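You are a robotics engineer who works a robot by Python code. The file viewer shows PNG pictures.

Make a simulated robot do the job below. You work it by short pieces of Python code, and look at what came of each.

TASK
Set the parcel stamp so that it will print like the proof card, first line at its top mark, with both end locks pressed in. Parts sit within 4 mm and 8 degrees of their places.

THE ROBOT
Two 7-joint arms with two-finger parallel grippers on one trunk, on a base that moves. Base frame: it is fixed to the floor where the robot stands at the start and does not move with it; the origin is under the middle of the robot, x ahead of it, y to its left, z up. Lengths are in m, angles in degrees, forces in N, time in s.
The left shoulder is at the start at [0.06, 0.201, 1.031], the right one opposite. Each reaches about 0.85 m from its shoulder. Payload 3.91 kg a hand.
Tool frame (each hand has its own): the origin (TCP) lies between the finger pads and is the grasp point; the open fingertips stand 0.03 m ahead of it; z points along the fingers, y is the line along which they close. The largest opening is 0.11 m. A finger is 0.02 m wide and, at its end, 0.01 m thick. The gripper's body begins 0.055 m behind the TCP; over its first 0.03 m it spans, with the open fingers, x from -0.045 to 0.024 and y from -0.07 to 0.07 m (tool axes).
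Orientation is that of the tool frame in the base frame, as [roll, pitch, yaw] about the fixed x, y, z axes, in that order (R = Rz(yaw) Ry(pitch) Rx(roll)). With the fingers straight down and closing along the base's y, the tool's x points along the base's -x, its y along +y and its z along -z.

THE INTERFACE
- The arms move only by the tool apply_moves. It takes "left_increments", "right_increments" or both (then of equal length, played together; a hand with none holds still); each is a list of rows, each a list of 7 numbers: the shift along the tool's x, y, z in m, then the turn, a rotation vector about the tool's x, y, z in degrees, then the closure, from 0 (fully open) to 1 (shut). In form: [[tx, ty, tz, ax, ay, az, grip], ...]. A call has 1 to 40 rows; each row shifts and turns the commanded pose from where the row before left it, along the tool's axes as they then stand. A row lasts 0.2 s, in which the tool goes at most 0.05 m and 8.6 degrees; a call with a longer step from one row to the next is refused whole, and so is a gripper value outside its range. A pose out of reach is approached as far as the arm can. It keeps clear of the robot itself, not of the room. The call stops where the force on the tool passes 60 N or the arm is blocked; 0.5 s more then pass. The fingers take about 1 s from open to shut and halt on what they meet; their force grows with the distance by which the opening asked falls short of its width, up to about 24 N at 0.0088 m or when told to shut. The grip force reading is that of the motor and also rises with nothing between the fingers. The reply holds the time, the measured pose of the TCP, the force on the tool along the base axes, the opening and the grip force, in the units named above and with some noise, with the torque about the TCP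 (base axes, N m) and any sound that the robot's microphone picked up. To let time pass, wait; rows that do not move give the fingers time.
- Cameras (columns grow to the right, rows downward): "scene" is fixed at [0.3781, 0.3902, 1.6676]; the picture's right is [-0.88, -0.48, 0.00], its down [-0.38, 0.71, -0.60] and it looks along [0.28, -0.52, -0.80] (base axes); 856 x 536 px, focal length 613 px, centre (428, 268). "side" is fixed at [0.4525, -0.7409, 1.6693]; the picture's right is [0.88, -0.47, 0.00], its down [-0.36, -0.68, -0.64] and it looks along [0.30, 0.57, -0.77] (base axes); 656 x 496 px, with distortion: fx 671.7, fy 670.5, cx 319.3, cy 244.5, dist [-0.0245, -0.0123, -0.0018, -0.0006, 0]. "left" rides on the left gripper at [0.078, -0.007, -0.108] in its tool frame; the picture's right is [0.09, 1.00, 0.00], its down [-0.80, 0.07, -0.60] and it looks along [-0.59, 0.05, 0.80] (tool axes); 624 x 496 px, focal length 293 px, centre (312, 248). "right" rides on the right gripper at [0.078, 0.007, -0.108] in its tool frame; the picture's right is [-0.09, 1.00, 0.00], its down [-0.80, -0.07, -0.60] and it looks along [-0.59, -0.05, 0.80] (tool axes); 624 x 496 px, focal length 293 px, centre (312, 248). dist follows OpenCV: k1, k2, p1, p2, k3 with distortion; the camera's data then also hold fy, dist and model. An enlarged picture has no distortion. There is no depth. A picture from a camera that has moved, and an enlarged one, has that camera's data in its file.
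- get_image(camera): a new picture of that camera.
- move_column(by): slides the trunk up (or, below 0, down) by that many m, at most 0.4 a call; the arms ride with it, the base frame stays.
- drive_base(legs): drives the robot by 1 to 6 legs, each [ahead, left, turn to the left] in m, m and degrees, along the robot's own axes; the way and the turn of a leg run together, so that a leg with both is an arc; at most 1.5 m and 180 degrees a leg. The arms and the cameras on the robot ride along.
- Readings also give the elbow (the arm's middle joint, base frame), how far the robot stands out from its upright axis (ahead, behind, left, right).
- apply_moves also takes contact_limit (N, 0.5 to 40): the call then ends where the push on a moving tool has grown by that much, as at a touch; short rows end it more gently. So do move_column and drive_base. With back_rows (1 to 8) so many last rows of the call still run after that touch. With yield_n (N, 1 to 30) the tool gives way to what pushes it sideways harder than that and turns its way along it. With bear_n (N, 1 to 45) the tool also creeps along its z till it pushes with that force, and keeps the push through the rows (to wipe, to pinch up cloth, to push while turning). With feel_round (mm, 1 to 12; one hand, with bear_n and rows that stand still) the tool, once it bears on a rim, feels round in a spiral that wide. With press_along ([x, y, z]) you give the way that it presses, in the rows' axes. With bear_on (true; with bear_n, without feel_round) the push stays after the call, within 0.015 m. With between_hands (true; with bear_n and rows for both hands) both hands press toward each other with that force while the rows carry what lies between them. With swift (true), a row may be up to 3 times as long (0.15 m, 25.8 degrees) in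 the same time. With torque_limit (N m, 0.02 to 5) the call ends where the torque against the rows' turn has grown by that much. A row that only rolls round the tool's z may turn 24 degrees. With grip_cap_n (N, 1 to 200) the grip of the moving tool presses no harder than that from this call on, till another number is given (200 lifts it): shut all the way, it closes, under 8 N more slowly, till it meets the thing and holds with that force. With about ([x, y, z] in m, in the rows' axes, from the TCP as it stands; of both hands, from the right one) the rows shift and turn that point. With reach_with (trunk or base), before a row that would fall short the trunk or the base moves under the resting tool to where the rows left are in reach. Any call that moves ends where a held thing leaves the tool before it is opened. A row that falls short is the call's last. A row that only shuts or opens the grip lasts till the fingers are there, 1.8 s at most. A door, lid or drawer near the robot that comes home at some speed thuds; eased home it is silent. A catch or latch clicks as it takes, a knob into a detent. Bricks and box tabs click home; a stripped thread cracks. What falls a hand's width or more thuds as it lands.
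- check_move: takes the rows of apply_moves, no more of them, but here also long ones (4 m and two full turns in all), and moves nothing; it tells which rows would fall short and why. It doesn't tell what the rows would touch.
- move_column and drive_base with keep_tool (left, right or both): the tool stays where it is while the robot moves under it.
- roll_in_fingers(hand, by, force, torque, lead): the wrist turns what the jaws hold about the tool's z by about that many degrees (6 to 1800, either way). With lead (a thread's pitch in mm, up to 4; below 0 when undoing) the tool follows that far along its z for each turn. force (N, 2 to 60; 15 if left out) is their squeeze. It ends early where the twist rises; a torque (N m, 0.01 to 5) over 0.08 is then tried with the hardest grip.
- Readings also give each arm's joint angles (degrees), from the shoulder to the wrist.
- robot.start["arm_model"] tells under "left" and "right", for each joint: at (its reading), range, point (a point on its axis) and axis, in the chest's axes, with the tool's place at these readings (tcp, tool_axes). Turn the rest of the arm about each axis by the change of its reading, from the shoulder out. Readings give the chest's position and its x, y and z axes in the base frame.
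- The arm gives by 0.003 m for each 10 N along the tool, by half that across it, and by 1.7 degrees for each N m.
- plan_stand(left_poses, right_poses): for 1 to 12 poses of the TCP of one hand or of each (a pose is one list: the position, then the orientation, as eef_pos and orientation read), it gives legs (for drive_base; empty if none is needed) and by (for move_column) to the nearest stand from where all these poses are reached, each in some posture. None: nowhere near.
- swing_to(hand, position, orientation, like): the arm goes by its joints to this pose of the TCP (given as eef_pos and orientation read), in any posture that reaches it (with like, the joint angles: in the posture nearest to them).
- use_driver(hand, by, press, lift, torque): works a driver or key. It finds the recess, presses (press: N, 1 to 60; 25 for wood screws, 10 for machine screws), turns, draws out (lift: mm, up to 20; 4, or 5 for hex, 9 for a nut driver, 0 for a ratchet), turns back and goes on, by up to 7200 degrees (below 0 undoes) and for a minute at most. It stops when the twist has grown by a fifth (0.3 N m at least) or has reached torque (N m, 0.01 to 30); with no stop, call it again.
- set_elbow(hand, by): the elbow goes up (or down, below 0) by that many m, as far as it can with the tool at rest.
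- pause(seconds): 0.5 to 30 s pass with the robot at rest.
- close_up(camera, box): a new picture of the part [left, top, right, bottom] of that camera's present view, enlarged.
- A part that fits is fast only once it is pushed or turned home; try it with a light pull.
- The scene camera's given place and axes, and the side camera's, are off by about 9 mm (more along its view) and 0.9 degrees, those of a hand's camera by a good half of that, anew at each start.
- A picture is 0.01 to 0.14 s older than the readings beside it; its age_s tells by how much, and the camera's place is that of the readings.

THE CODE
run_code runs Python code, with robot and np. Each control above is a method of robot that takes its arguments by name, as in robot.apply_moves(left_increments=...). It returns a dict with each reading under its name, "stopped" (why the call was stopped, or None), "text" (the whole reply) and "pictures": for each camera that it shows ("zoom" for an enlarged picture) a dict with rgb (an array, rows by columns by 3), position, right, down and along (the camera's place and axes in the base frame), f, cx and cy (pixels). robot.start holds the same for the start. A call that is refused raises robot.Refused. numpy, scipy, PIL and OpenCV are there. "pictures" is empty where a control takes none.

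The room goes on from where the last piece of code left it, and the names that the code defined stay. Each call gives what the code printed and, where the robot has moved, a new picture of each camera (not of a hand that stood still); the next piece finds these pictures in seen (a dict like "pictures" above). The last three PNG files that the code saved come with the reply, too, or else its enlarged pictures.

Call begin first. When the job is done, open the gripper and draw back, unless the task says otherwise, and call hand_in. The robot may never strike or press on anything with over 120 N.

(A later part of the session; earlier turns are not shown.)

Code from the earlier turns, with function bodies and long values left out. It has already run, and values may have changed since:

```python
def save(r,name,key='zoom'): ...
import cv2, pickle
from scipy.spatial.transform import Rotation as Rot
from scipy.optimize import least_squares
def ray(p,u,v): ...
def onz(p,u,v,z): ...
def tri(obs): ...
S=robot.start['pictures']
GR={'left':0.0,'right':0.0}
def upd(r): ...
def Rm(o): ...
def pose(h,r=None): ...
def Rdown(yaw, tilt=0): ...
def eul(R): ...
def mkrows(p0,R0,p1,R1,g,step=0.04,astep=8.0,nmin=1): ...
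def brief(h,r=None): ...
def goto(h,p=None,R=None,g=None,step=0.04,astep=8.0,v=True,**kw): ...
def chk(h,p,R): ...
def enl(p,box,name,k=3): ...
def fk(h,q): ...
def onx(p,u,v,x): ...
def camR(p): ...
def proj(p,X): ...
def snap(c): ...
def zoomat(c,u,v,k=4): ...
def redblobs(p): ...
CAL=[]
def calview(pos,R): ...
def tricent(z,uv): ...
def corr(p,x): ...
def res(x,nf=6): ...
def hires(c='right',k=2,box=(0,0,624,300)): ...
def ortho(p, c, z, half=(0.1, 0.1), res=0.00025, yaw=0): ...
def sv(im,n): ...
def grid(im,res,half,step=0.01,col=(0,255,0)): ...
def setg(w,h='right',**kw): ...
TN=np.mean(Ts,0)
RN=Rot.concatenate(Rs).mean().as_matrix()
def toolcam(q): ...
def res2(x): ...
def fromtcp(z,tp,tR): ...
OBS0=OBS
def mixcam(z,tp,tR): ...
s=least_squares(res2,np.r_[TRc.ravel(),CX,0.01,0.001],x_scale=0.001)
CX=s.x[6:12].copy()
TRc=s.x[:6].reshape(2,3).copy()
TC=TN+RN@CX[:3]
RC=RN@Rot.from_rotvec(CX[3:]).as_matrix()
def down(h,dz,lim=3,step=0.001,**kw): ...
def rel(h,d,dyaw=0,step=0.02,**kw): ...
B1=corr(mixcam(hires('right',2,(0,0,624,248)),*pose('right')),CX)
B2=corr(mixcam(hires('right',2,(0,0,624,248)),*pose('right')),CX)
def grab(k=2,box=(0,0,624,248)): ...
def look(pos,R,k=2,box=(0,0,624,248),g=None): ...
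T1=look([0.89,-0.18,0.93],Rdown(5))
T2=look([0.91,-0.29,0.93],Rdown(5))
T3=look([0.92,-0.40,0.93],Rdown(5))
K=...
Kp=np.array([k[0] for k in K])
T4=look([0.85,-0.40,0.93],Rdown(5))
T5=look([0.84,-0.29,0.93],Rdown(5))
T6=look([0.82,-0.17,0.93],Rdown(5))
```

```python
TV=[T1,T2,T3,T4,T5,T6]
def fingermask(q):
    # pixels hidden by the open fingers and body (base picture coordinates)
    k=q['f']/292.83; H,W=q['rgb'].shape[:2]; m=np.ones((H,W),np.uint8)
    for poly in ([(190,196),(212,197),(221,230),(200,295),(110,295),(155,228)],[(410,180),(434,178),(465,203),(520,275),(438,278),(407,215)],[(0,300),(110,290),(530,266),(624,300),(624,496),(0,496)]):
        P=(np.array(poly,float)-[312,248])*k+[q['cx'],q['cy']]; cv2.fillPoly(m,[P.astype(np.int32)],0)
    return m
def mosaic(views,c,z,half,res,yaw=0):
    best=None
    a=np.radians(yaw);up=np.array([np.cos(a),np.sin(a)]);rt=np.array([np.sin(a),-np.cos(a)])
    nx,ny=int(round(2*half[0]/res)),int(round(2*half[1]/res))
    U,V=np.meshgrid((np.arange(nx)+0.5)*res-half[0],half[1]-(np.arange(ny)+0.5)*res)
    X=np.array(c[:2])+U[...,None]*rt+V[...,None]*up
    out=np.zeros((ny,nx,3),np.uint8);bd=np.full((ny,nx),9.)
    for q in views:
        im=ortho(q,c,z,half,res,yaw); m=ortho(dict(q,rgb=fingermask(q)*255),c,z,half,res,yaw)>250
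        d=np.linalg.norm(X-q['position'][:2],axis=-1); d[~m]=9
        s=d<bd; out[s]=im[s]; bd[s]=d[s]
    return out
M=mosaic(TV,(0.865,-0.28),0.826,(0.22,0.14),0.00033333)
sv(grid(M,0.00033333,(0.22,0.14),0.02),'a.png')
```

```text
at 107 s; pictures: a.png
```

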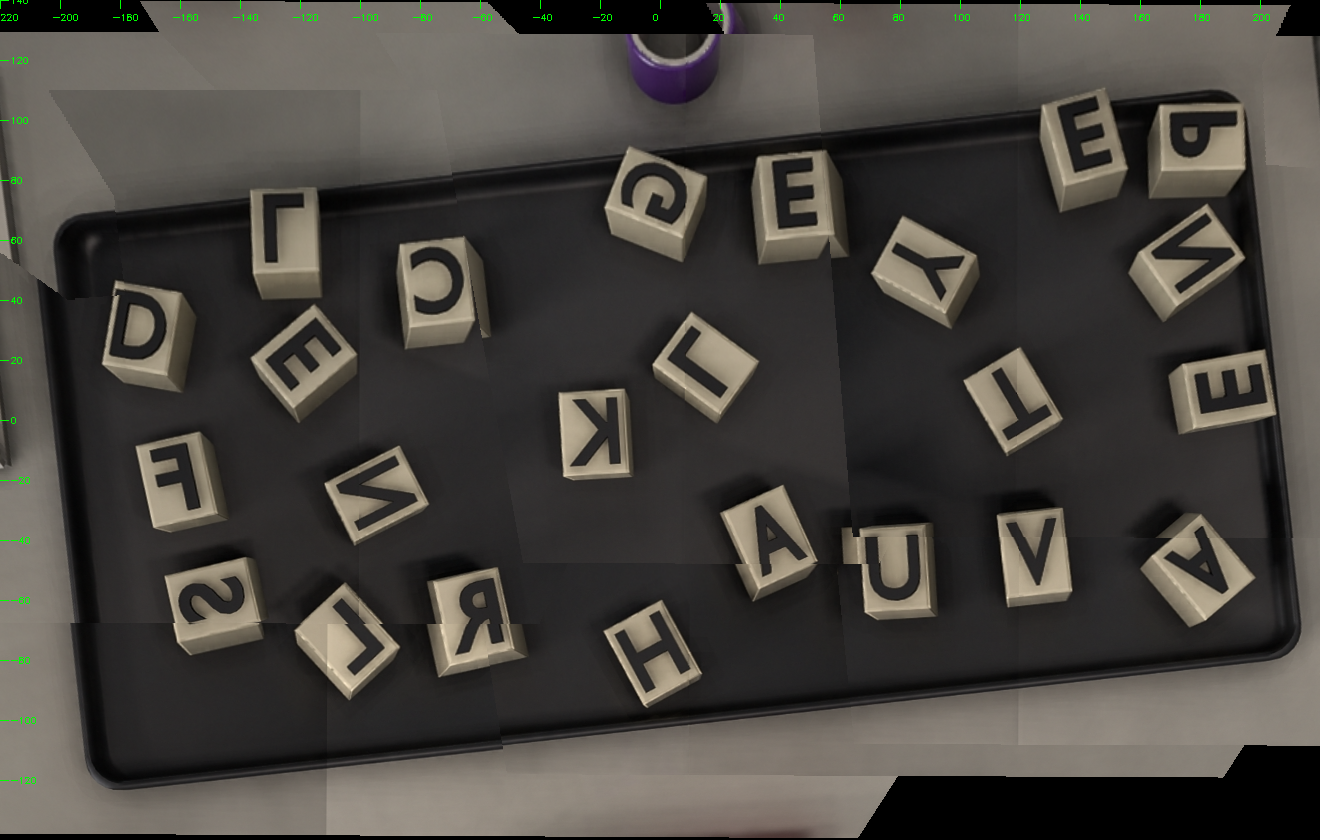

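```python
INIT={'D':(138,325,168),'L1':(284,227,180),'L2':(705,365,-125),'L3':(352,643,40),'F':(178,483,13),'S':(212,598,102),'N1':(375,495,118),'E1':(305,358,48),'C':(433,280,3),'K':(592,433,1),'R':(478,617,12),'H':(652,652,27),'A1':(770,538,27),'U':(893,570,3),'V':(1033,552,4),'A2':(1200,565,-141),'T':(1012,403,-150),'Y':(928,265,-119),'G':(655,192,68),'E2':(795,192,183),'E3':(1083,135,193),'P':(1202,135,90),'N2':(1192,255,125),'E4':(1230,388,-82)}
BL={k:np.array([1.005-v/3000,-0.06-u/3000,a]) for k,(u,v,a) in INIT.items()}
BW,BLn,BH=0.022,0.028,0.024
from scipy.ndimage import map_coordinates, gaussian_filter, gaussian_filter1d
def boxpts(b,z0=0.802,L=None,W=None,H=None):
    L=L or BLn;W=W or BW;H=H or BH
    a=np.radians(b[2]);e1=np.array([np.cos(a),np.sin(a),0]);e2=np.array([-np.sin(a),np.cos(a),0])
    return np.array([np.array([b[0],b[1],z0+z])+sx*L/2*e1+sy*W/2*e2 for z in (H,0) for sx,sy in ((1,1),(1,-1),(-1,-1),(-1,1))])
def gray(q):
    if 'g' not in q: q['g']=gaussian_filter(q['rgb'].astype(float).mean(2),0.7)
    return q['g']
def hulledges(q,P):
    uv=proj(q,P);h=cv2.convexHull(uv.astype(np.float32),returnPoints=False).ravel()
    return [(h[i],h[(i+1)%len(h)]) for i in range(len(h))],uv
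def silobs(q,P,rng=8,mask=None,thr=8,n=9,img=None):
    E,uv=hulledges(q,P);c=uv.mean(0);G=gray(q) if img is None else img;obs=[];H,W=G.shape
    for i,j in E:
        d=uv[j]-uv[i];L=np.linalg.norm(d)
        if L<10: continue
        nn=np.array([d[1],-d[0]])/L
        if nn@(uv[i]-c)<0: nn=-nn
        for t in np.linspace(0.15,0.85,n):
            p0=uv[i]+t*d
            if not(rng+2<p0[0]<W-rng-2 and rng+2<p0[1]<H-rng-2): continue
            if mask is not None and not mask[int(p0[1]),int(p0[0])]: continue
            ss=np.arange(-rng,rng+0.01,0.25);pp=p0+ss[:,None]*nn-0.5
            pr=map_coordinates(G,[pp[:,1],pp[:,0]],order=1);gd=-gaussian_filter1d(pr,2,order=1)*4
            w=gd*np.exp(-0.5*(ss/(rng*0.8))**2);m=np.argmax(w)
            if gd[m]>thr and 0<m<len(ss)-1: obs.append((i,j,t,nn,p0+ss[m]*nn))
    return obs
def silres(q,P,obs):
    uv=proj(q,P);return [nn@(uv[i]+t*(uv[j]-uv[i])-pt) for i,j,t,nn,pt in obs]
def fitblock(b,views,z0=0.802,rngs=(9,5,3),fitdim=False):
    x=np.r_[b,BLn,BW,BH].astype(float)
    for q in views:
        if 'fm' not in q: q['fm']=fingermask(q)
    for rg in rngs:
        O=[silobs(q,boxpts(x[:3],z0,*x[3:]),rg*q['f']/585,q['fm']) for q in views]
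        def f(y):
            yy=y if fitdim else np.r_[y,x[3:]]
            return np.array(sum([silres(q,boxpts(yy[:3],z0,*yy[3:]),o) for q,o in zip(views,O)],[]))
        n=6 if fitdim else 3
        s=least_squares(f,x[:n],loss='cauchy',f_scale=1.5,x_scale=[1e-3,1e-3,3,1e-3,1e-3,1e-3][:n]);x[:n]=s.x
    return x if fitdim else x[:3],np.median(np.abs(s.fun)),len(s.fun)
tiles=[];dims=[]
for k in BL:
    vs=sorted(TV,key=lambda q:np.linalg.norm(q['position'][:2]+[0.03,0]-BL[k][:2]))[:3]
    b,e,n=fitblock(BL[k],vs);dims.append(fitblock(b,vs,rngs=(3,),fitdim=True)[0][3:]);print(k,b,(b-BL[k]).round(4),round(e,2),n);BL[k]=b
    im=ortho(vs[0],b,0.826,(0.02,0.02),0.0002,b[2]);cv2.rectangle(im,(45,30),(155,170),(0,255,0),1);cv2.putText(im,k,(2,14),0,0.5,(255,255,0),1);tiles.append(im)
print(np.median(dims,0))
sv(np.vstack([np.hstack(tiles[i:i+6]) for i in range(0,24,6)]),'a.png')
```

```text
D [  0.896   -0.1067 169.9949] [-0.0006 -0.0007  1.9949] 0.64 132
L1 [  0.9287  -0.1545 181.7612] [-0.0007  0.0002  1.7612] 0.65 107
L2 [   0.8843   -0.2953 -126.8612] [ 0.001  -0.0003 -1.8612] 0.63 162
L3 [ 0.7928 -0.1759 42.4834] [0.0022 0.0014 2.4834] 0.52 112
F [ 0.8454 -0.1183 12.2731] [ 0.0014  0.0011 -0.7269] 0.52 144
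S [  0.8055  -0.1302 103.0202] [-0.0002  0.0005  1.0202] 0.54 124
N1 [  0.8406  -0.1853 116.1567] [ 0.0006 -0.0003 -1.8433] 0.34 145
E1 [ 0.8821 -0.1608 39.7626] [-0.0036  0.0009 -8.2374] 0.66 80
C [ 0.9114 -0.2055  6.4605] [-0.0003 -0.0012  3.4605] 0.74 132
K [ 0.8608 -0.2581  3.2285] [ 0.0001 -0.0008  2.2285] 0.49 160
R [ 0.7997 -0.2178 11.7334] [ 0.0004  0.0015 -0.2666] 0.43 134
H [ 0.7871 -0.2777 29.1842] [-0.0006 -0.0004  2.1842] 0.78 90
A1 [ 0.8263 -0.3173 23.8986] [ 0.0007 -0.0006 -3.1014] 0.5 142
U [ 0.8156 -0.3581  4.1402] [ 0.0006 -0.0004  1.1402] 0.55 127
V [ 0.8208 -0.4048  6.129 ] [-0.0002 -0.0005  2.129 ] 0.5 120
A2 [   0.816    -0.4611 -139.6825] [-0.0007 -0.0011  1.3175] 0.28 113
T [   0.8722   -0.3977 -149.269 ] [ 0.0015 -0.0003  0.731 ] 0.45 162
Y [   0.9176   -0.3677 -117.9271] [0.0009 0.0016 1.0729] 0.74 160
G [ 0.9416 -0.2789 70.0556] [ 0.0006 -0.0006  2.0556] 1.18 116
E2 [  0.9409  -0.325  185.5229] [-0.0001 -0.      2.5229] 0.54 117
E3 [  0.9607  -0.4217 195.4602] [ 0.0007 -0.0007  2.4602] 0.57 97
P [ 0.9605 -0.4612 91.5994] [ 0.0005 -0.0005  1.5994] 0.75 100
N2 [  0.9208  -0.4578 124.9392] [ 0.0008 -0.0005 -0.0608] 0.67 155
E4 [  0.8757  -0.4703 -80.5453] [ 0.0001 -0.0003  1.4547] 0.54 151
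[0.0279 0.0219 0.0232]
at 107 s; pictures: a.png
```

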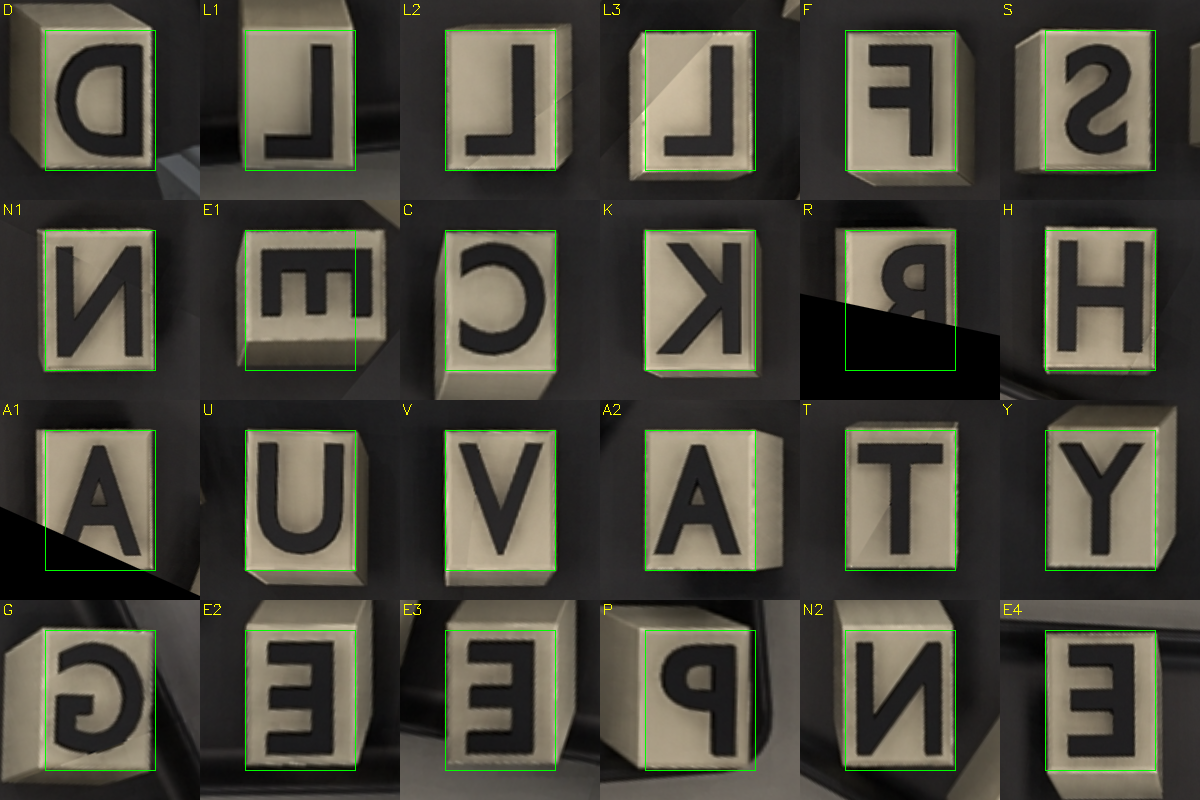

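```python
BH=0.0232
k='E1';vs=sorted(TV,key=lambda q:np.linalg.norm(q['position'][:2]+[0.03,0]-BL[k][:2]))[:3]
BL[k],e,n=fitblock([0.8855,-0.1617,130],vs);print(BL[k],e,n)
LK1=look([0.72,-0.29,0.885],Rdown(5),k=2)
LK2=look([0.65,-0.29,0.885],Rdown(5),k=2,box=(0,40,624,288))
LK3=look([0.70,-0.30,0.90],Rdown(95),k=2,box=(0,20,624,268))
sv(LK1['rgb'],'a.png');sv(LK2['rgb'],'b.png');sv(LK3['rgb'],'c.png')
```

```text
[  0.8866  -0.1608 129.5318] 0.7320934320766903 147
right t 109.3 pos [0.7231, -0.2877, 0.8863] ori [180.0, 0.0, -175.2] F [-0.1, 0.3, 0.7] w 0.1099 gf 0.1 q [1.3, 33.7, -20.8, 117.7, -18.2, 25.1, 23.9] 
right t 110.6 pos [0.6504, -0.2917, 0.8823] ori [180.0, -0.1, -174.6] F [0.0, 0.9, 0.4] w 0.1099 gf 0.1 q [-7.2, 31.4, -27.2, 131.9, -21.6, 15.0, 30.2] 
right t 113.8 pos [0.6998, -0.2994, 0.9014] ori [-179.9, 0.1, -85.0] F [0.1, -0.2, -0.2] w 0.1099 gf 0.1 q [18.4, 26.9, -0.1, 123.2, -40.9, 29.5, -46.9]
at 114 s; pictures: scene, right, side, a.png, b.png, c.png
```

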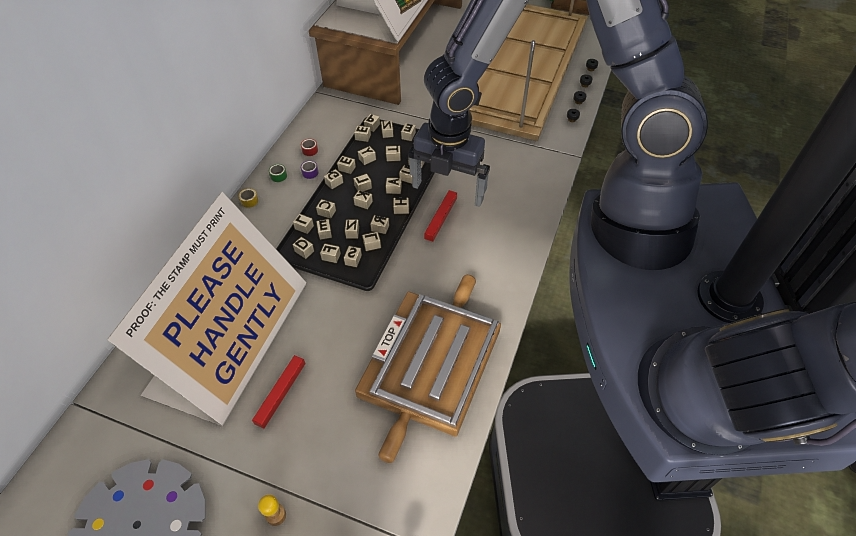

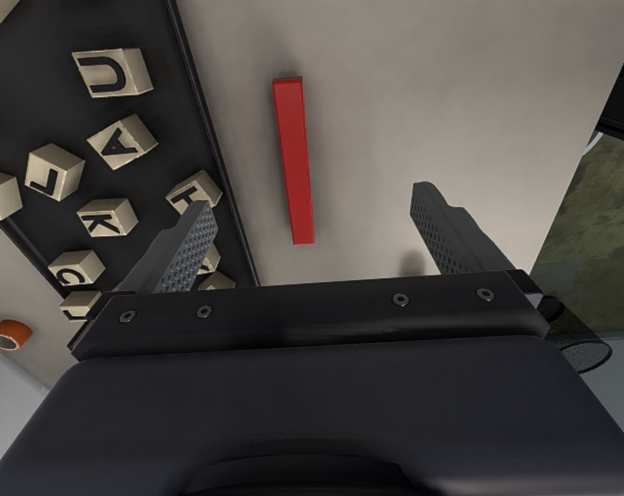

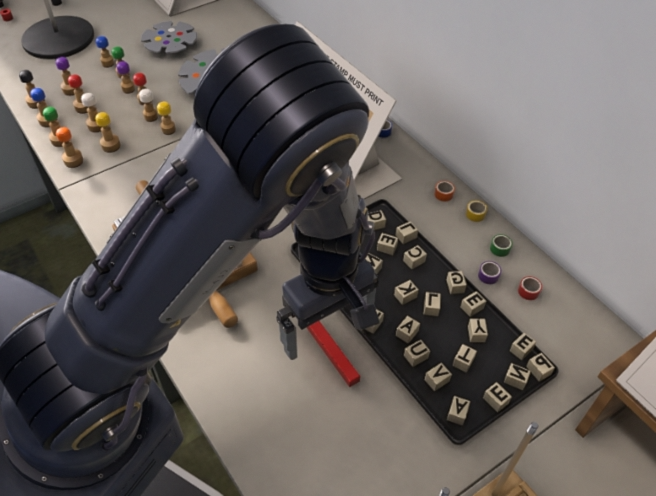

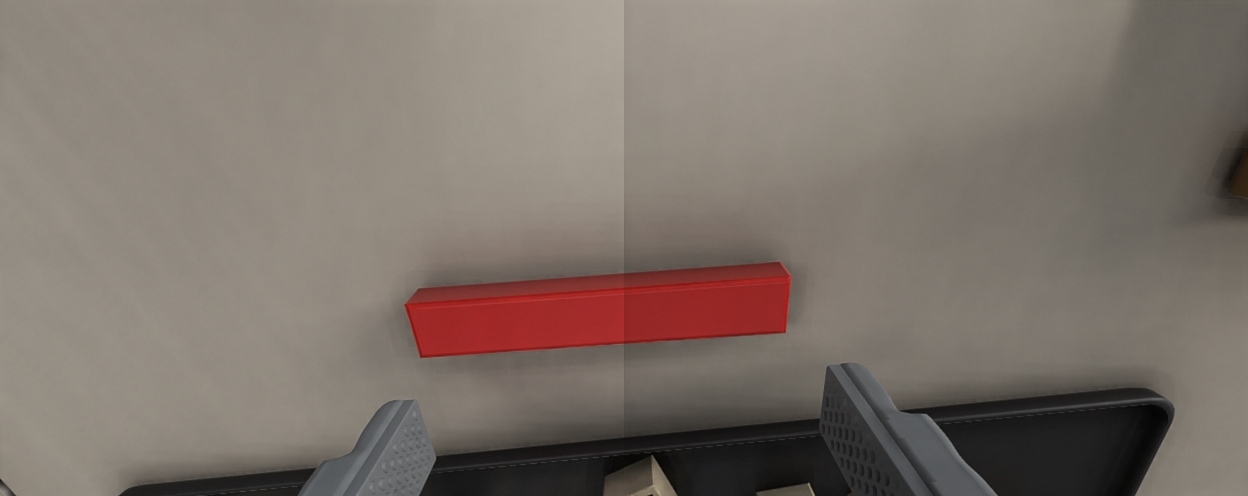

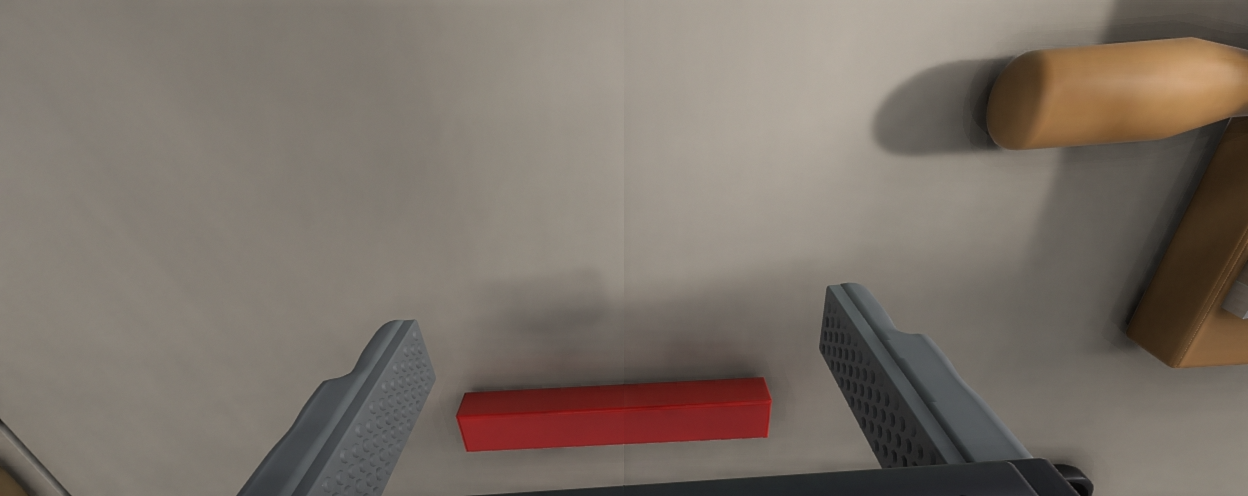

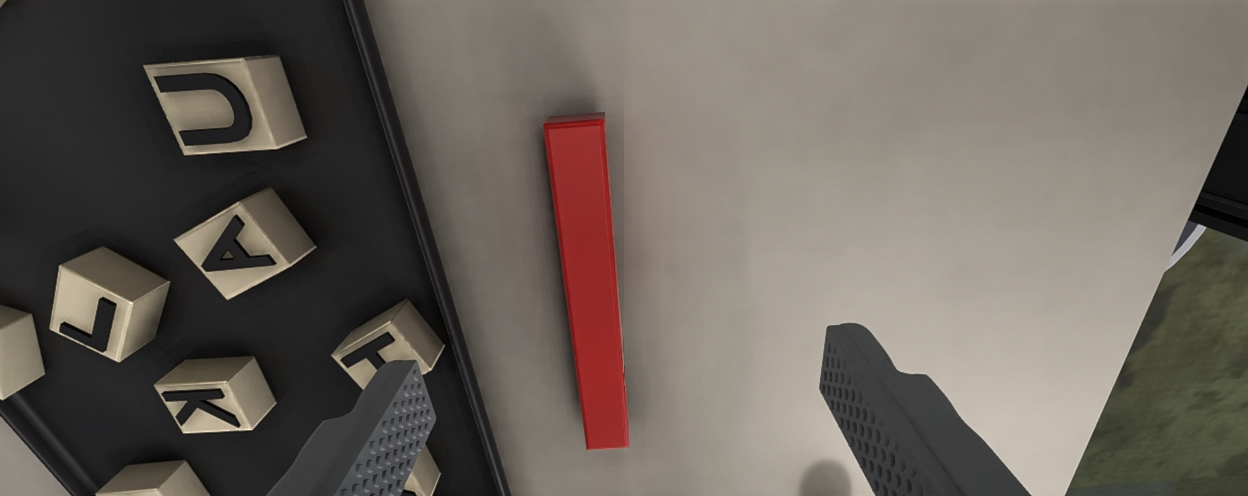

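```python
def redimg(q):
    if 'red' not in q:
        im=q['rgb'].astype(float); q['red']=gaussian_filter(np.clip((im[...,0]-im[...,1])/(im[...,0]+im[...,1]+1),0,0.6)*300,0.7)
    return q['red']
def fitlock(x,views,z0=0.80,n=6,rngs=(20,8,4)):
    x=np.array(x,float)
    for rg in rngs:
        O=[silobs(q,boxpts(x[:3],z0,*x[3:]),rg*q['f']/585,None,img=redimg(q),n=15) for q in views]
        def f(y):
            yy=np.r_[y,x[n:]]
            return np.array(sum([silres(q,boxpts(yy[:3],z0,*yy[3:]),o) for q,o in zip(views,O)],[]))
        s=least_squares(f,x[:n],loss='soft_l1',f_scale=1.5,x_scale=[1e-3,1e-3,1,1e-3,1e-3,1e-3][:n]);x[:n]=s.x
    return x,np.median(np.abs(s.fun)),len(s.fun)
print(onz(LK1,600,315,0.818))
c=onz(LK1,600,316,0.818)
LKx=fitlock([c[0],c[1],95,0.12,0.018,0.018],[LK1,LK2,LK3]);print(LKx)
SV=[]
for pos,R in [([0.58,-0.04,0.93],Rdown(95)),([0.58,0.04,0.91],Rdown(95)),([0.60,-0.01,0.93],Rdown(170)),([0.55,-0.01,0.93],Rdown(185)),([0.60,-0.01,0.95],Rdown(50)),([0.62,-0.01,0.93],Rdown(5)),([0.58,-0.02,0.93],Rdown(-45)),([0.58,0.0,0.93],Rdown(-80))]:
    SV.append(look(pos,R,k=2,box=(0,10,624,258)))
sv(np.vstack([SV[1]['rgb'],SV[3]['rgb']]),'a.png');sv(np.vstack([SV[4]['rgb'],SV[7]['rgb']]),'b.png')
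```

```text
[ 0.7088 -0.2935  0.818 ]
(array([ 0.71  , -0.2941, 93.7898,  0.12  ,  0.0173,  0.0183]), np.float64(0.35438202409774444), 270)
right t 117.0 pos [0.5794, -0.0427, 0.9311] ori [-179.9, 0.1, -85.1] F [-0.1, -0.1, 0.4] w 0.1099 gf 0.0 q [-22.4, 44.0, 8.0, 111.1, -36.6, 41.2, -4.5] 
right t 118.6 pos [0.582, 0.0422, 0.9086] ori [-179.9, -0.1, -84.9] F [0.0, -0.5, 0.6] w 0.1099 gf 0.0 q [-26.4, 56.6, 9.0, 94.1, -34.8, 46.6, -4.2] 
right t 121.5 pos [0.599, -0.0098, 0.929] ori [179.9, 0.2, -10.2] F [-0.2, -0.1, -0.5] w 0.1099 gf 0.0 q [-9.5, 51.1, 25.7, 102.7, -49.5, 52.6, -71.8] 
right t 122.8 pos [0.5503, -0.0088, 0.9302] ori [179.9, 0.1, 5.1] F [-0.2, -0.1, -0.1] w 0.1099 gf 0.1 q [-12.9, 51.5, 28.5, 107.6, -52.4, 51.9, -77.2] 
right t 127.1 pos [0.5986, -0.0105, 0.9511] ori [-179.8, 0.1, -130.0] F [0.2, -0.8, 0.2] w 0.1099 gf 0.0 q [-29.3, 45.0, 0.1, 102.8, -25.3, 45.2, 30.0] 
right t 129.1 pos [0.6197, -0.0107, 0.9296] ori [179.9, 0.1, -174.8] F [0.5, 0.8, -0.2] w 0.1099 gf 0.0 q [-34.4, 48.7, -11.5, 100.6, -14.2, 40.9, 63.2] 
right t 131.5 pos [0.5809, -0.0184, 0.9321] ori [-180.0, -0.1, 135.2] F [-0.4, 0.1, -0.2] w 0.1099 gf 0.1 q [-48.6, 49.1, -24.2, 106.7, 1.7, 37.2, 104.9] 
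right t 133.3 pos [0.5789, -0.0017, 0.9266] ori [179.9, 0.2, 100.0] F [-0.1, 0.3, 0.5] w 0.1099 gf 0.1 q [-54.4, 53.7, -31.2, 103.2, 12.3, 39.5, 132.8]
at 133 s; pictures: scene, right, side, a.png, b.png
```

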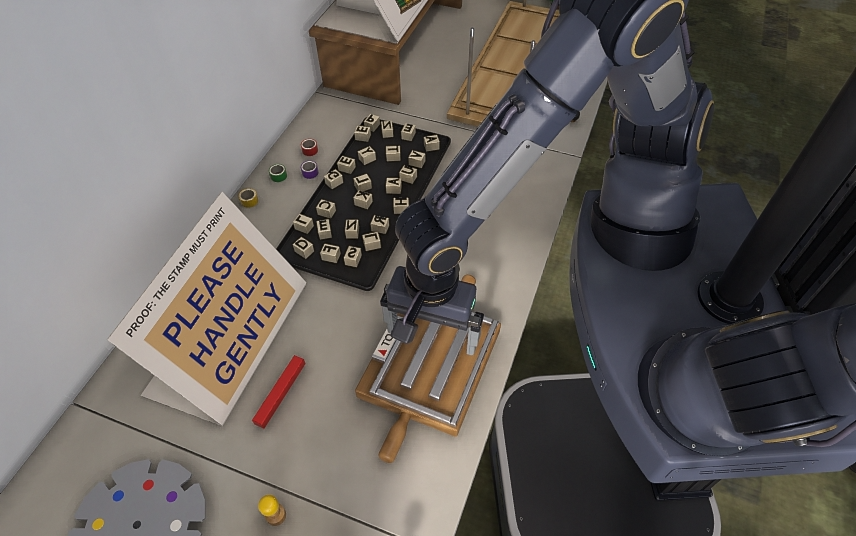

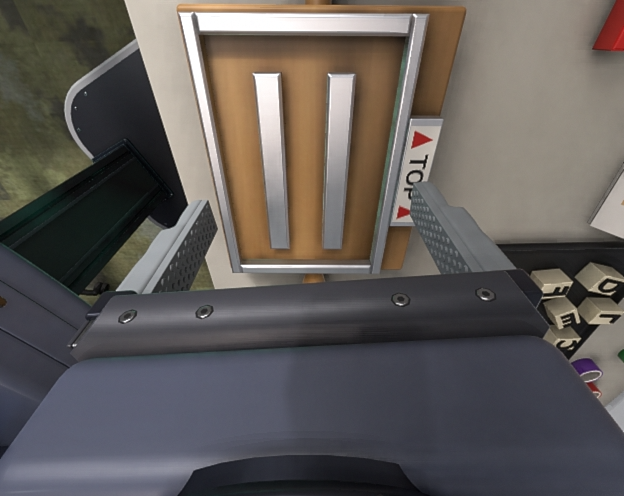

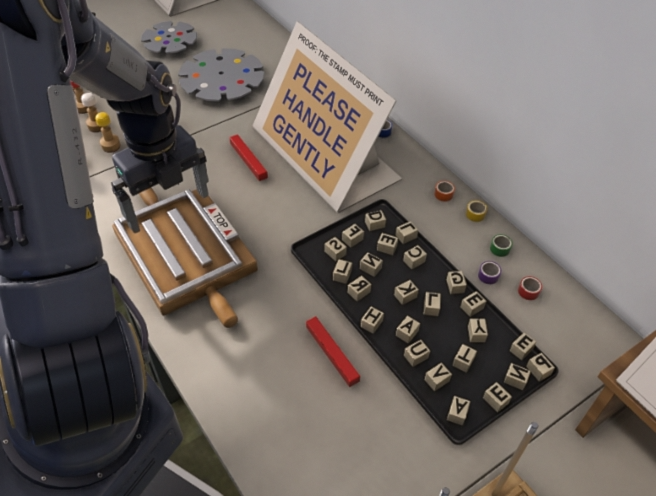

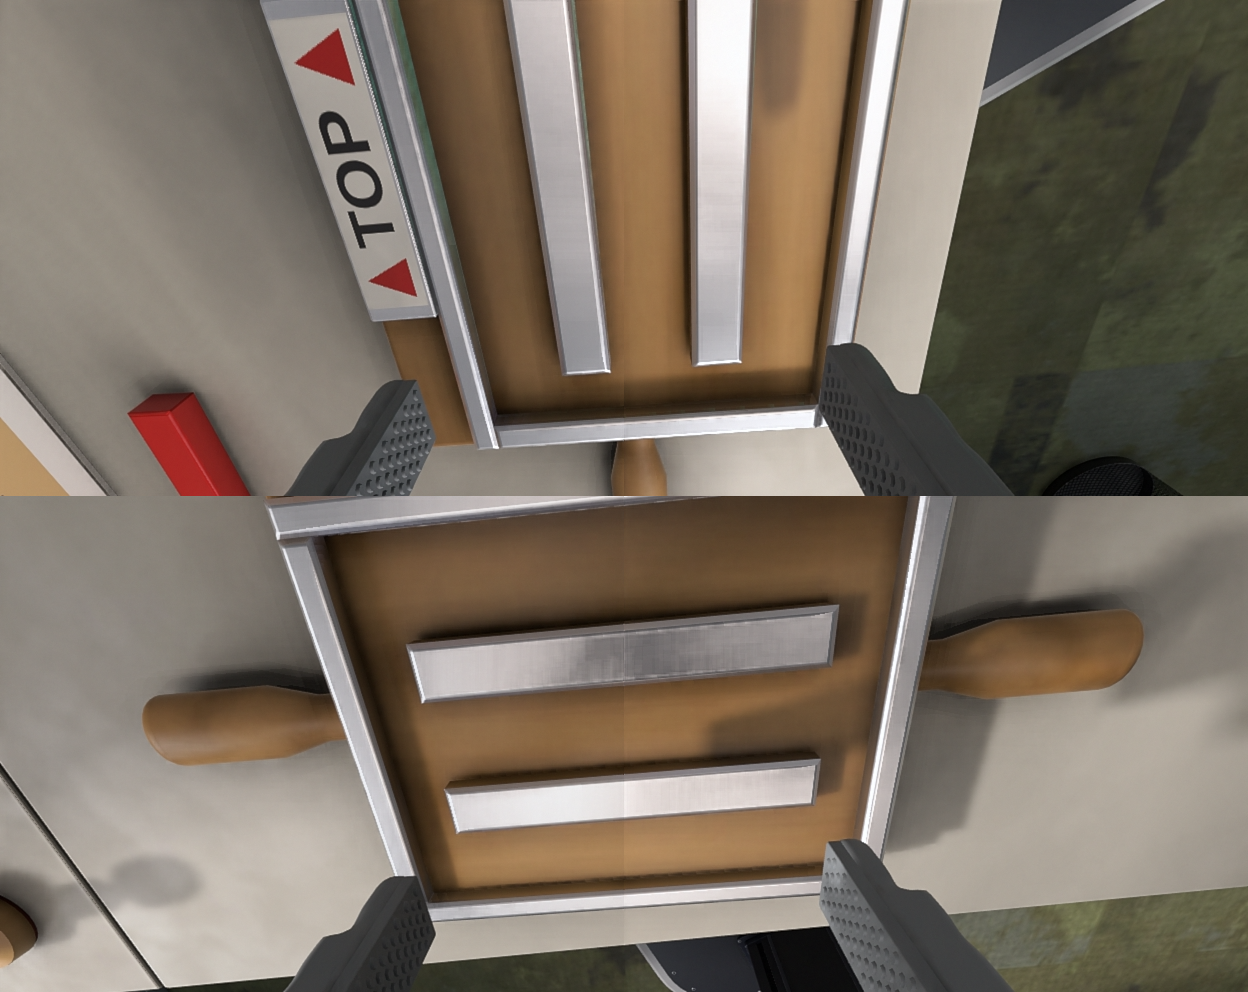

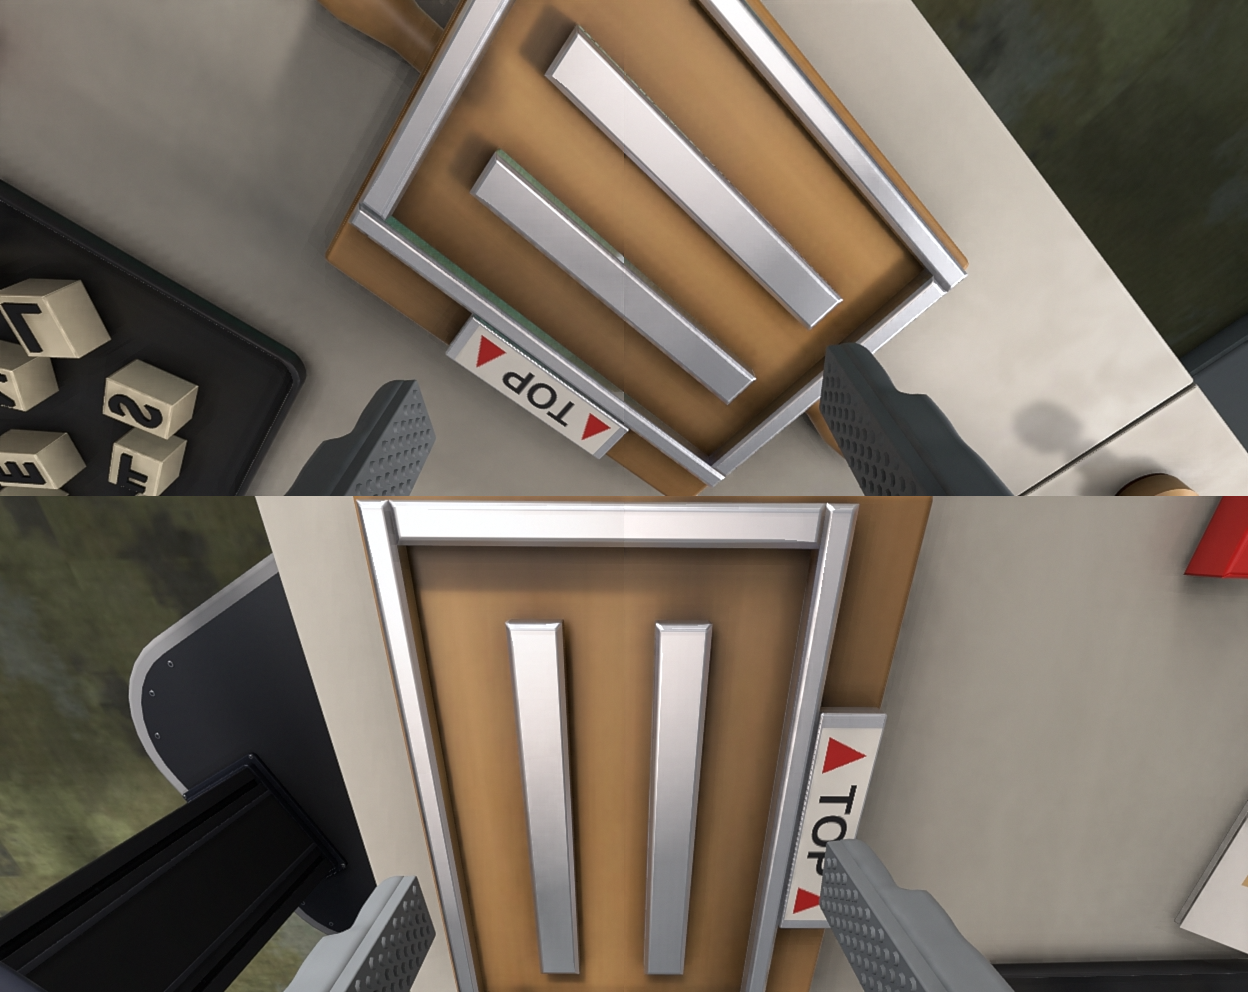

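```python
def metimg(q):
    if 'met' not in q:
        im=gaussian_filter(q['rgb'].astype(float),(0.7,0.7,0)); q['met']=np.clip((im[...,2]-im[...,1])/(im[...,2]+im[...,1]+2),-0.25,0.02)*400
    return q['met']
# SM: cx,cy,yaw,ze,pitch,railw,raillen,Ai,Bi
SM=np.array([0.5765,-0.010,5.0,0.8365,0.0467,0.0174,0.136,0.0615,0.087])
def s2w(m,a,b,z):
    t=np.radians(m[2]);a=np.asarray(a,float);b=np.asarray(b,float)
    return np.stack(np.broadcast_arrays(m[0]+a*np.cos(t)-b*np.sin(t),m[1]+a*np.sin(t)+b*np.cos(t),z),-1)
def w2s(m,X):
    t=np.radians(m[2]);d=np.asarray(X,float)[...,:2]-m[:2]
    return np.stack([d[...,0]*np.cos(t)+d[...,1]*np.sin(t),-d[...,0]*np.sin(t)+d[...,1]*np.cos(t)],-1)
def stamppts(m):
    _,_,_,ze,p,w,L,Ai,Bi=m;o=[]
    for s in (1,-1):
        for e in (1,-1):
            for t in np.linspace(-.47,.47,28): o.append((s*p/2+e*w/2,t*L,e,0))
            for t in np.linspace(-.33,.33,7): o.append((s*p/2+t*w,e*L/2,0,e))
        for t in np.linspace(-.93,.93,30): o.append((s*Ai,t*Bi,-s,0))
        for t in np.linspace(-.9,.9,24): o.append((t*Ai,s*Bi,0,-s))
    o=np.array(o);return s2w(m,o[:,0],o[:,1],ze),o
def edgeobs(q,P,Nw,G,rng,mask=None,thr=8,ok=None):
    # P points, Nw their outward normals (bright inside); returns idx, image normal, found point
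    Tw=np.cross(Nw,[0,0,1.]);uv=proj(q,P);tv=proj(q,P+1e-3*Tw)-uv;nv=proj(q,P+1e-3*Nw)-uv
    nn=np.c_[tv[:,1],-tv[:,0]];nn/=np.linalg.norm(nn,axis=1)[:,None];nn*=np.sign((nn*nv).sum(1))[:,None]
    H,W=G.shape;ss=np.arange(-rng-1,rng+1.01,0.25);I=[];PT=[]
    for i in range(len(P)):
        p0=uv[i]
        if ok is not None and not ok[i]: continue
        if not(rng+3<p0[0]<W-rng-3 and rng+3<p0[1]<H-rng-3): continue
        pp=p0+ss[:,None]*nn[i]-0.5
        if mask is not None and not mask[pp[:,1].astype(int),pp[:,0].astype(int)].all(): continue
        pr=map_coordinates(G,[pp[:,1],pp[:,0]],order=1);gd=-gaussian_filter1d(pr,2,order=1,mode='nearest')*4
        w=gd*np.exp(-0.5*(ss/rng)**2);k=np.argmax(w)
        if gd[k]>thr and 2<k<len(ss)-3: I.append(i);PT.append(p0+ss[k]*nn[i])
    I=np.array(I,int);return I,nn[I],np.array(PT).reshape(-1,2)
def stampobs(q,m,rng,mask,occl=None):
    P,o=stamppts(m);t=np.radians(m[2]);Nw=np.c_[o[:,2]*np.cos(t)-o[:,3]*np.sin(t),o[:,2]*np.sin(t)+o[:,3]*np.cos(t),0*o[:,0]]
    vis=((q['position']-P)*Nw).sum(1)
    ok=~((o[:,2]<0)&(vis>0)&(o[:,0]>0))
    return edgeobs(q,P,Nw,metimg(q),rng,mask,ok=ok)
def shiftcam(q,d):
    r=dict(q);r['position']=q['position']+d[:3];R=Rot.from_rotvec(d[3:6]).as_matrix()@camR(q);r['right'],r['down'],r['along']=R.T;return r
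PRI=np.array([6e-4]*3+[1.3e-3]*3)
D=np.zeros((len(SV),6))
for q in SV: q['fm']=fingermask(q);metimg(q)
for rg in (8,4,2.5):
    O=[stampobs(shiftcam(q,d),SM,rg,q['fm']) for q,d in zip(SV,D)]
    def f(y):
        P,_=stamppts(y[:9]);out=[]
        for q,d,(I,nn,pt) in zip(SV,y[9:].reshape(-1,6),O):
            e=((proj(shiftcam(q,d),P[I])-pt)*nn).sum(1)/0.7
            out+=[np.sign(e)*np.sqrt(2*(np.sqrt(1+e*e)-1))*0.4,d/PRI]
        return np.concatenate(out)
    s=least_squares(f,np.r_[SM,D.ravel()],x_scale=np.r_[[1e-3,1e-3,.5]+[1e-3]*6,np.ones(D.size)*1e-3],max_nfev=25);SM=s.x[:9];D=s.x[9:].reshape(-1,6)
    print(np.round(SM,5).tolist(),[len(o[0]) for o in O],np.median(np.abs(s.fun))/0.4*0.7)
print((D*1000).round(2))
def drawpts(q,P,im=None,col=(0,255,0)):
    im=q['rgb'].copy() if im is None else im
    for u,v in proj(q,P):
        if 0<=u<im.shape[1] and 0<=v<im.shape[0]: im[int(v),int(u)]=col; im[int(v),max(0,int(u)-1)]=col
    return im
sv(np.vstack([drawpts(shiftcam(SV[i],D[i]),stamppts(SM)[0]) for i in (0,5)]),'a.png')
```

```text
[0.57667, -0.01063, 4.4657, 0.83525, 0.04618, 0.01772, 0.13534, 0.06039, 0.08597] [137, 117, 201, 208, 168, 152, 163, 160] 0.20904350099283395
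[0.57666, -0.01066, 4.44935, 0.83527, 0.04614, 0.01773, 0.13526, 0.06033, 0.08594] [141, 115, 207, 209, 169, 153, 167, 157] 0.20630627269666138
[0.57666, -0.01067, 4.44323, 0.83526, 0.04614, 0.01773, 0.13525, 0.06033, 0.08596] [141, 115, 209, 211, 169, 154, 169, 157] 0.22480923830132654
[[ 0.23 -0.11 -0.22 -0.18 -0.34  0.4 ]
 [-0.31  0.19  0.17  0.25  0.18  0.1 ]
 [-0.27  0.38 -0.17  0.24  0.06 -0.43]
 [ 0.53  0.17 -0.36 -0.07 -0.9  -0.72]
 [-0.17 -0.4   0.   -0.43  0.2   0.76]
 [ 0.33  0.03  0.38  0.03 -0.34  0.17]
 [-0.22 -0.02 -0.2  -0.01  0.36 -0.5 ]
 [-0.1  -0.25  0.4  -0.46  0.15 -0.19]]
at 133 s; pictures: a.png
```

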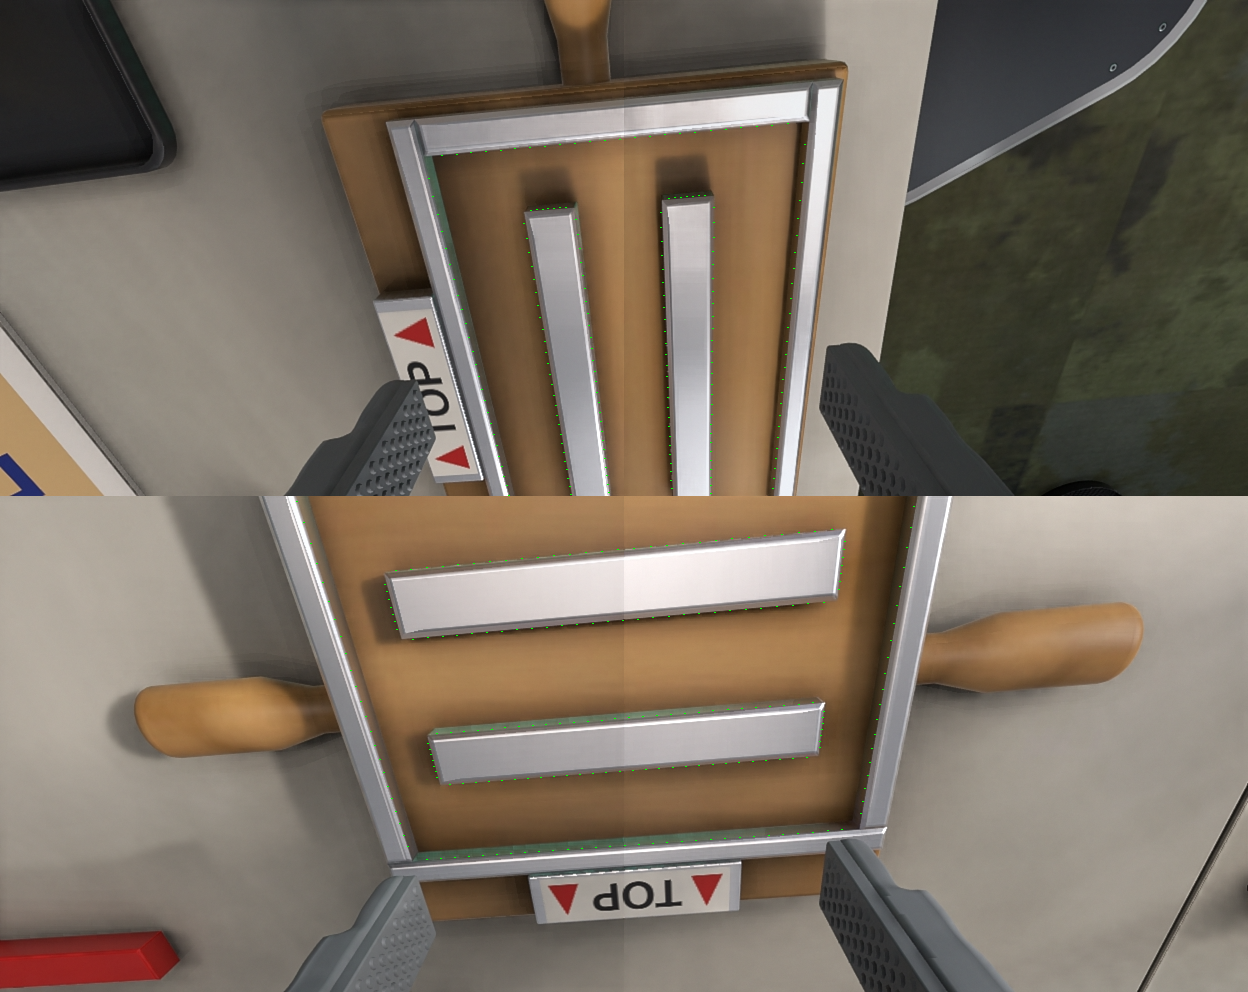

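```python
def rect(c,ang,l0,l1,hw):
    a=np.radians(ang);e1=np.array([np.cos(a),np.sin(a)]);e2=np.array([-e1[1],e1[0]])
    return np.array([c+l*e1+s*hw*e2 for l,s in ((l0,1),(l1,1),(l1,-1),(l0,-1))])
def pdist(A,B):
    def d(P,Q): return min(-cv2.pointPolygonTest((Q*1000).astype(np.float32),(float(x*1000),float(y*1000)),True) for x,y in P)
    return min(d(A,B),d(B,A))
def clear(k,w=0.036):
    b=BL[k];F=[rect(b[:2],b[2]+s,w/2,w/2+0.0105,0.010) for s in (0,180)]
    return sorted((round(min(pdist(f,rect(o[:2],o[2],-.014,.014,.011)) for f in F),1),n) for n,o in BL.items() if n!=k)[:2]
for k in BL: print(k,clear(k))
print('card corner',onz(T6,893,375,0.802),onz(T1,970,199,0.802),tri([(T6,893,375),(T1,970,199)]))
print('card edge',onz(T1,1060,208,0.82))
print('stand',onz(T3,272,362,0.80),tri([(S['scene'],397,43),(S['side'],600,376)]),tri([(S['scene'],399,103),(S['side'],580,432)]))
print('post',tri([(S['scene'],471,29),(S['side'],531,427)]),tri([(S['scene'],532,42),(S['side'],444,491)]))
```

```text
D [(7.8, 'F'), (22.2, 'L1')]
L1 [(-1.7, 'E1'), (25.2, 'D')]
L2 [(13.5, 'K'), (18.2, 'A1')]
L3 [(5.0, 'S'), (9.0, 'R')]
F [(1.9, 'S'), (6.4, 'D')]
S [(3.5, 'L3'), (18.2, 'F')]
N1 [(12.2, 'L3'), (20.3, 'S')]
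E1 [(6.9, 'C'), (8.7, 'L1')]
C [(19.5, 'E1'), (25.9, 'N1')]
K [(10.7, 'L2'), (28.9, 'R')]
R [(10.0, 'N1'), (20.7, 'L3')]
H [(27.0, 'R'), (30.7, 'K')]
A1 [(9.9, 'U'), (15.8, 'L2')]
U [(18.7, 'A1'), (25.6, 'V')]
V [(6.1, 'T'), (25.9, 'U')]
A2 [(20.1, 'E4'), (20.2, 'V')]
T [(7.8, 'V'), (8.1, 'Y')]
Y [(3.3, 'E2'), (10.8, 'T')]
G [(4.8, 'E2'), (23.7, 'L2')]
E2 [(12.5, 'Y'), (20.5, 'G')]
E3 [(11.8, 'P'), (12.2, 'N2')]
P [(-0.4, 'E3'), (21.1, 'N2')]
N2 [(4.5, 'P'), (18.2, 'E4')]
E4 [(21.2, 'N2'), (28.4, 'T')]
card corner [ 0.8536 -0.0494  0.802 ] [ 0.8534 -0.0491  0.802 ] (array([ 0.8532, -0.0498,  0.803 ]), [0.0001, 0.0001])
card edge [ 0.8532 -0.026   0.82  ]
stand [ 0.9478 -0.5569  0.8   ] (array([ 0.9516, -0.5486,  0.9409]), [0.0061, 0.0061]) (array([ 0.9658, -0.5616,  0.7816]), [0.0011, 0.0011])
post (array([ 0.8022, -0.5757,  1.0022]), [0.0062, 0.0062]) (array([ 0.6818, -0.5886,  1.0047]), [0.0075, 0.0075])
at 133 s; pictures: none, as the robot has not moved
```

```python
def tcpof(q):
    Rt=camR(q)@RC.T; return q['position']-Rt@TC,Rt
def heading(R): return np.degrees(np.arctan2(-R[1,0],-R[0,0]))
def wrap(a): return (a+180)%360-180
def tcam(q):
    d=dict(q);d['position']=TC;d['right'],d['down'],d['along']=RC.T;return d
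def bx(x0,x1,y0,y1,z0,z1): return np.array([[x,y,z] for x in (x0,x1) for y in (y0,y1) for z in (z0,z1)])
def fillhull(m,uv,val=0): cv2.fillConvexPoly(m,cv2.convexHull(np.round(uv).astype(np.int32)),val)
def toolmask(q,w,grow=0.0007):
    k=q['f']/292.83;m=np.ones(q['rgb'].shape[:2],np.uint8);t=tcam(q)
    for s in (1,-1):
        fillhull(m,proj(t,bx(-.0098-grow,.0098+grow,s*(w/2-grow),s*(w/2+.0108+grow),-0.05,.030+grow)))
        fillhull(m,proj(t,bx(-.012-grow,.012+grow,s*(w/2+0.002),s*(w/2+.0145+grow),-0.05,.006+grow)))
        fillhull(m,proj(t,bx(-.012-grow,.012+grow,s*(w/2+0.002),s*(w/2+.016+grow),-0.05,-.012)))
    P=(np.array([(0,300),(110,288),(530,264),(624,300),(624,496),(0,496)],float)-[312,248])*k+[q['cx'],q['cy']];cv2.fillPoly(m,[P.astype(np.int32)],0)
    return m
def shot(k=4,box=(234,130,390,254)):
    r=upd(robot.pause(seconds=0.5)); q=grab(k,box); q['w']=r['right_gripper_width']; q['fm']=toolmask(q,q['w']); return q
def drawbox(q,P,im=None,col=(0,255,0)):
    im=q['rgb'].copy() if im is None else im; uv=proj(q,P)-0.5
    for i,j in [(0,1),(1,2),(2,3),(3,0),(4,5),(5,6),(6,7),(7,4),(0,4),(1,5),(2,6),(3,7)]:
        for t in np.linspace(0,1,14):
            u,v=uv[i]+t*(uv[j]-uv[i])
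            if 0<=u<im.shape[1]-1 and 0<=v<im.shape[0]-1: im[int(round(v)),int(round(u))]=col
    return im
def drawmask(q,im):
    cs,_=cv2.findContours(q['fm'],cv2.RETR_LIST,cv2.CHAIN_APPROX_NONE);cv2.drawContours(im,cs,-1,(255,0,255),1);return im
def curhead(): return heading(pose('right')[1])
HD={'h':curhead()}
def travel(pos,h,g=None,step=0.04):
    # turns by heading without the shortest-way wrap; h is continuous in about -150..200
    h0=HD['h']+wrap(curhead()-HD['h']);p0=pose('right')[0];n=int(np.ceil(abs(h-h0)/150)) or 1
    for i in range(1,n+1):
        r=goto('right',p0+(np.array(pos)-p0)*i/n,Rdown(h0+(h-h0)*i/n),g=g,v=False,step=step)
        if r['stopped']: raise RuntimeError(r['stopped'])
    HD['h']=h;return r
def gw(w): return 1-w/0.11
def nudge(q,pos,h):
    # move so that the TCP, as seen by picture q, comes to pos with heading h, upright
    p,R=tcpof(q);pm,Rm_=pose('right')
    Rt=Rdown(h)@R.T@Rm_
    return upd(robot.apply_moves(right_increments=mkrows(pm,Rm_,pm+np.array(pos)-p,Rt,GR['right'],0.02,8)))
ZH=0.866;ZT=0.93;WO=0.0355
def hover(k,h):
    b=BL[k]
    travel([b[0],b[1],ZT-0.02],h,g=gw(WO))
    travel([b[0],b[1],ZH],h)
    for it in range(4):
        q=shot();nb,e,n=fitblock(BL[k],[q],rngs=(7,4,2) if it==0 else (4,2))
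        p,R=tcpof(q);hh=h+wrap(nb[2]-BL0[k][2])
        d=Rdown(hh).T@np.r_[nb[:2]-p[:2],0]*1000;dh=wrap(hh-heading(R))
        print(k,'fit',nb,'res %.2f n %d'%(e,n),'off x %.2f y %.2f dh %.2f z %.4f'%(d[0],d[1],dh,p[2]))
        q['b']=nb
        if n<20 or e>1.5 or np.linalg.norm(nb[:2]-BL0[k][:2])>0.004: raise RuntimeError('bad fit')
        BL[k]=nb
        if abs(d[0])<0.8 and abs(d[1])<0.8 and abs(dh)<1.2: break
        nudge(q,[nb[0],nb[1],ZH],hh)
    return q
BL0={k:v.copy() for k,v in BL.items()}
travel([0.62,-0.12,0.95],20)
q=hover('H',BL0['H'][2]+90)
sv(drawmask(q,drawbox(q,boxpts(q['b']))),'a.png')
```

```text
H fit [ 0.787  -0.2781 28.4795] res 0.18 n 45 off x 0.70 y -0.07 dh -0.41 z 0.8664
at 142 s; pictures: scene, right, side, a.png
```

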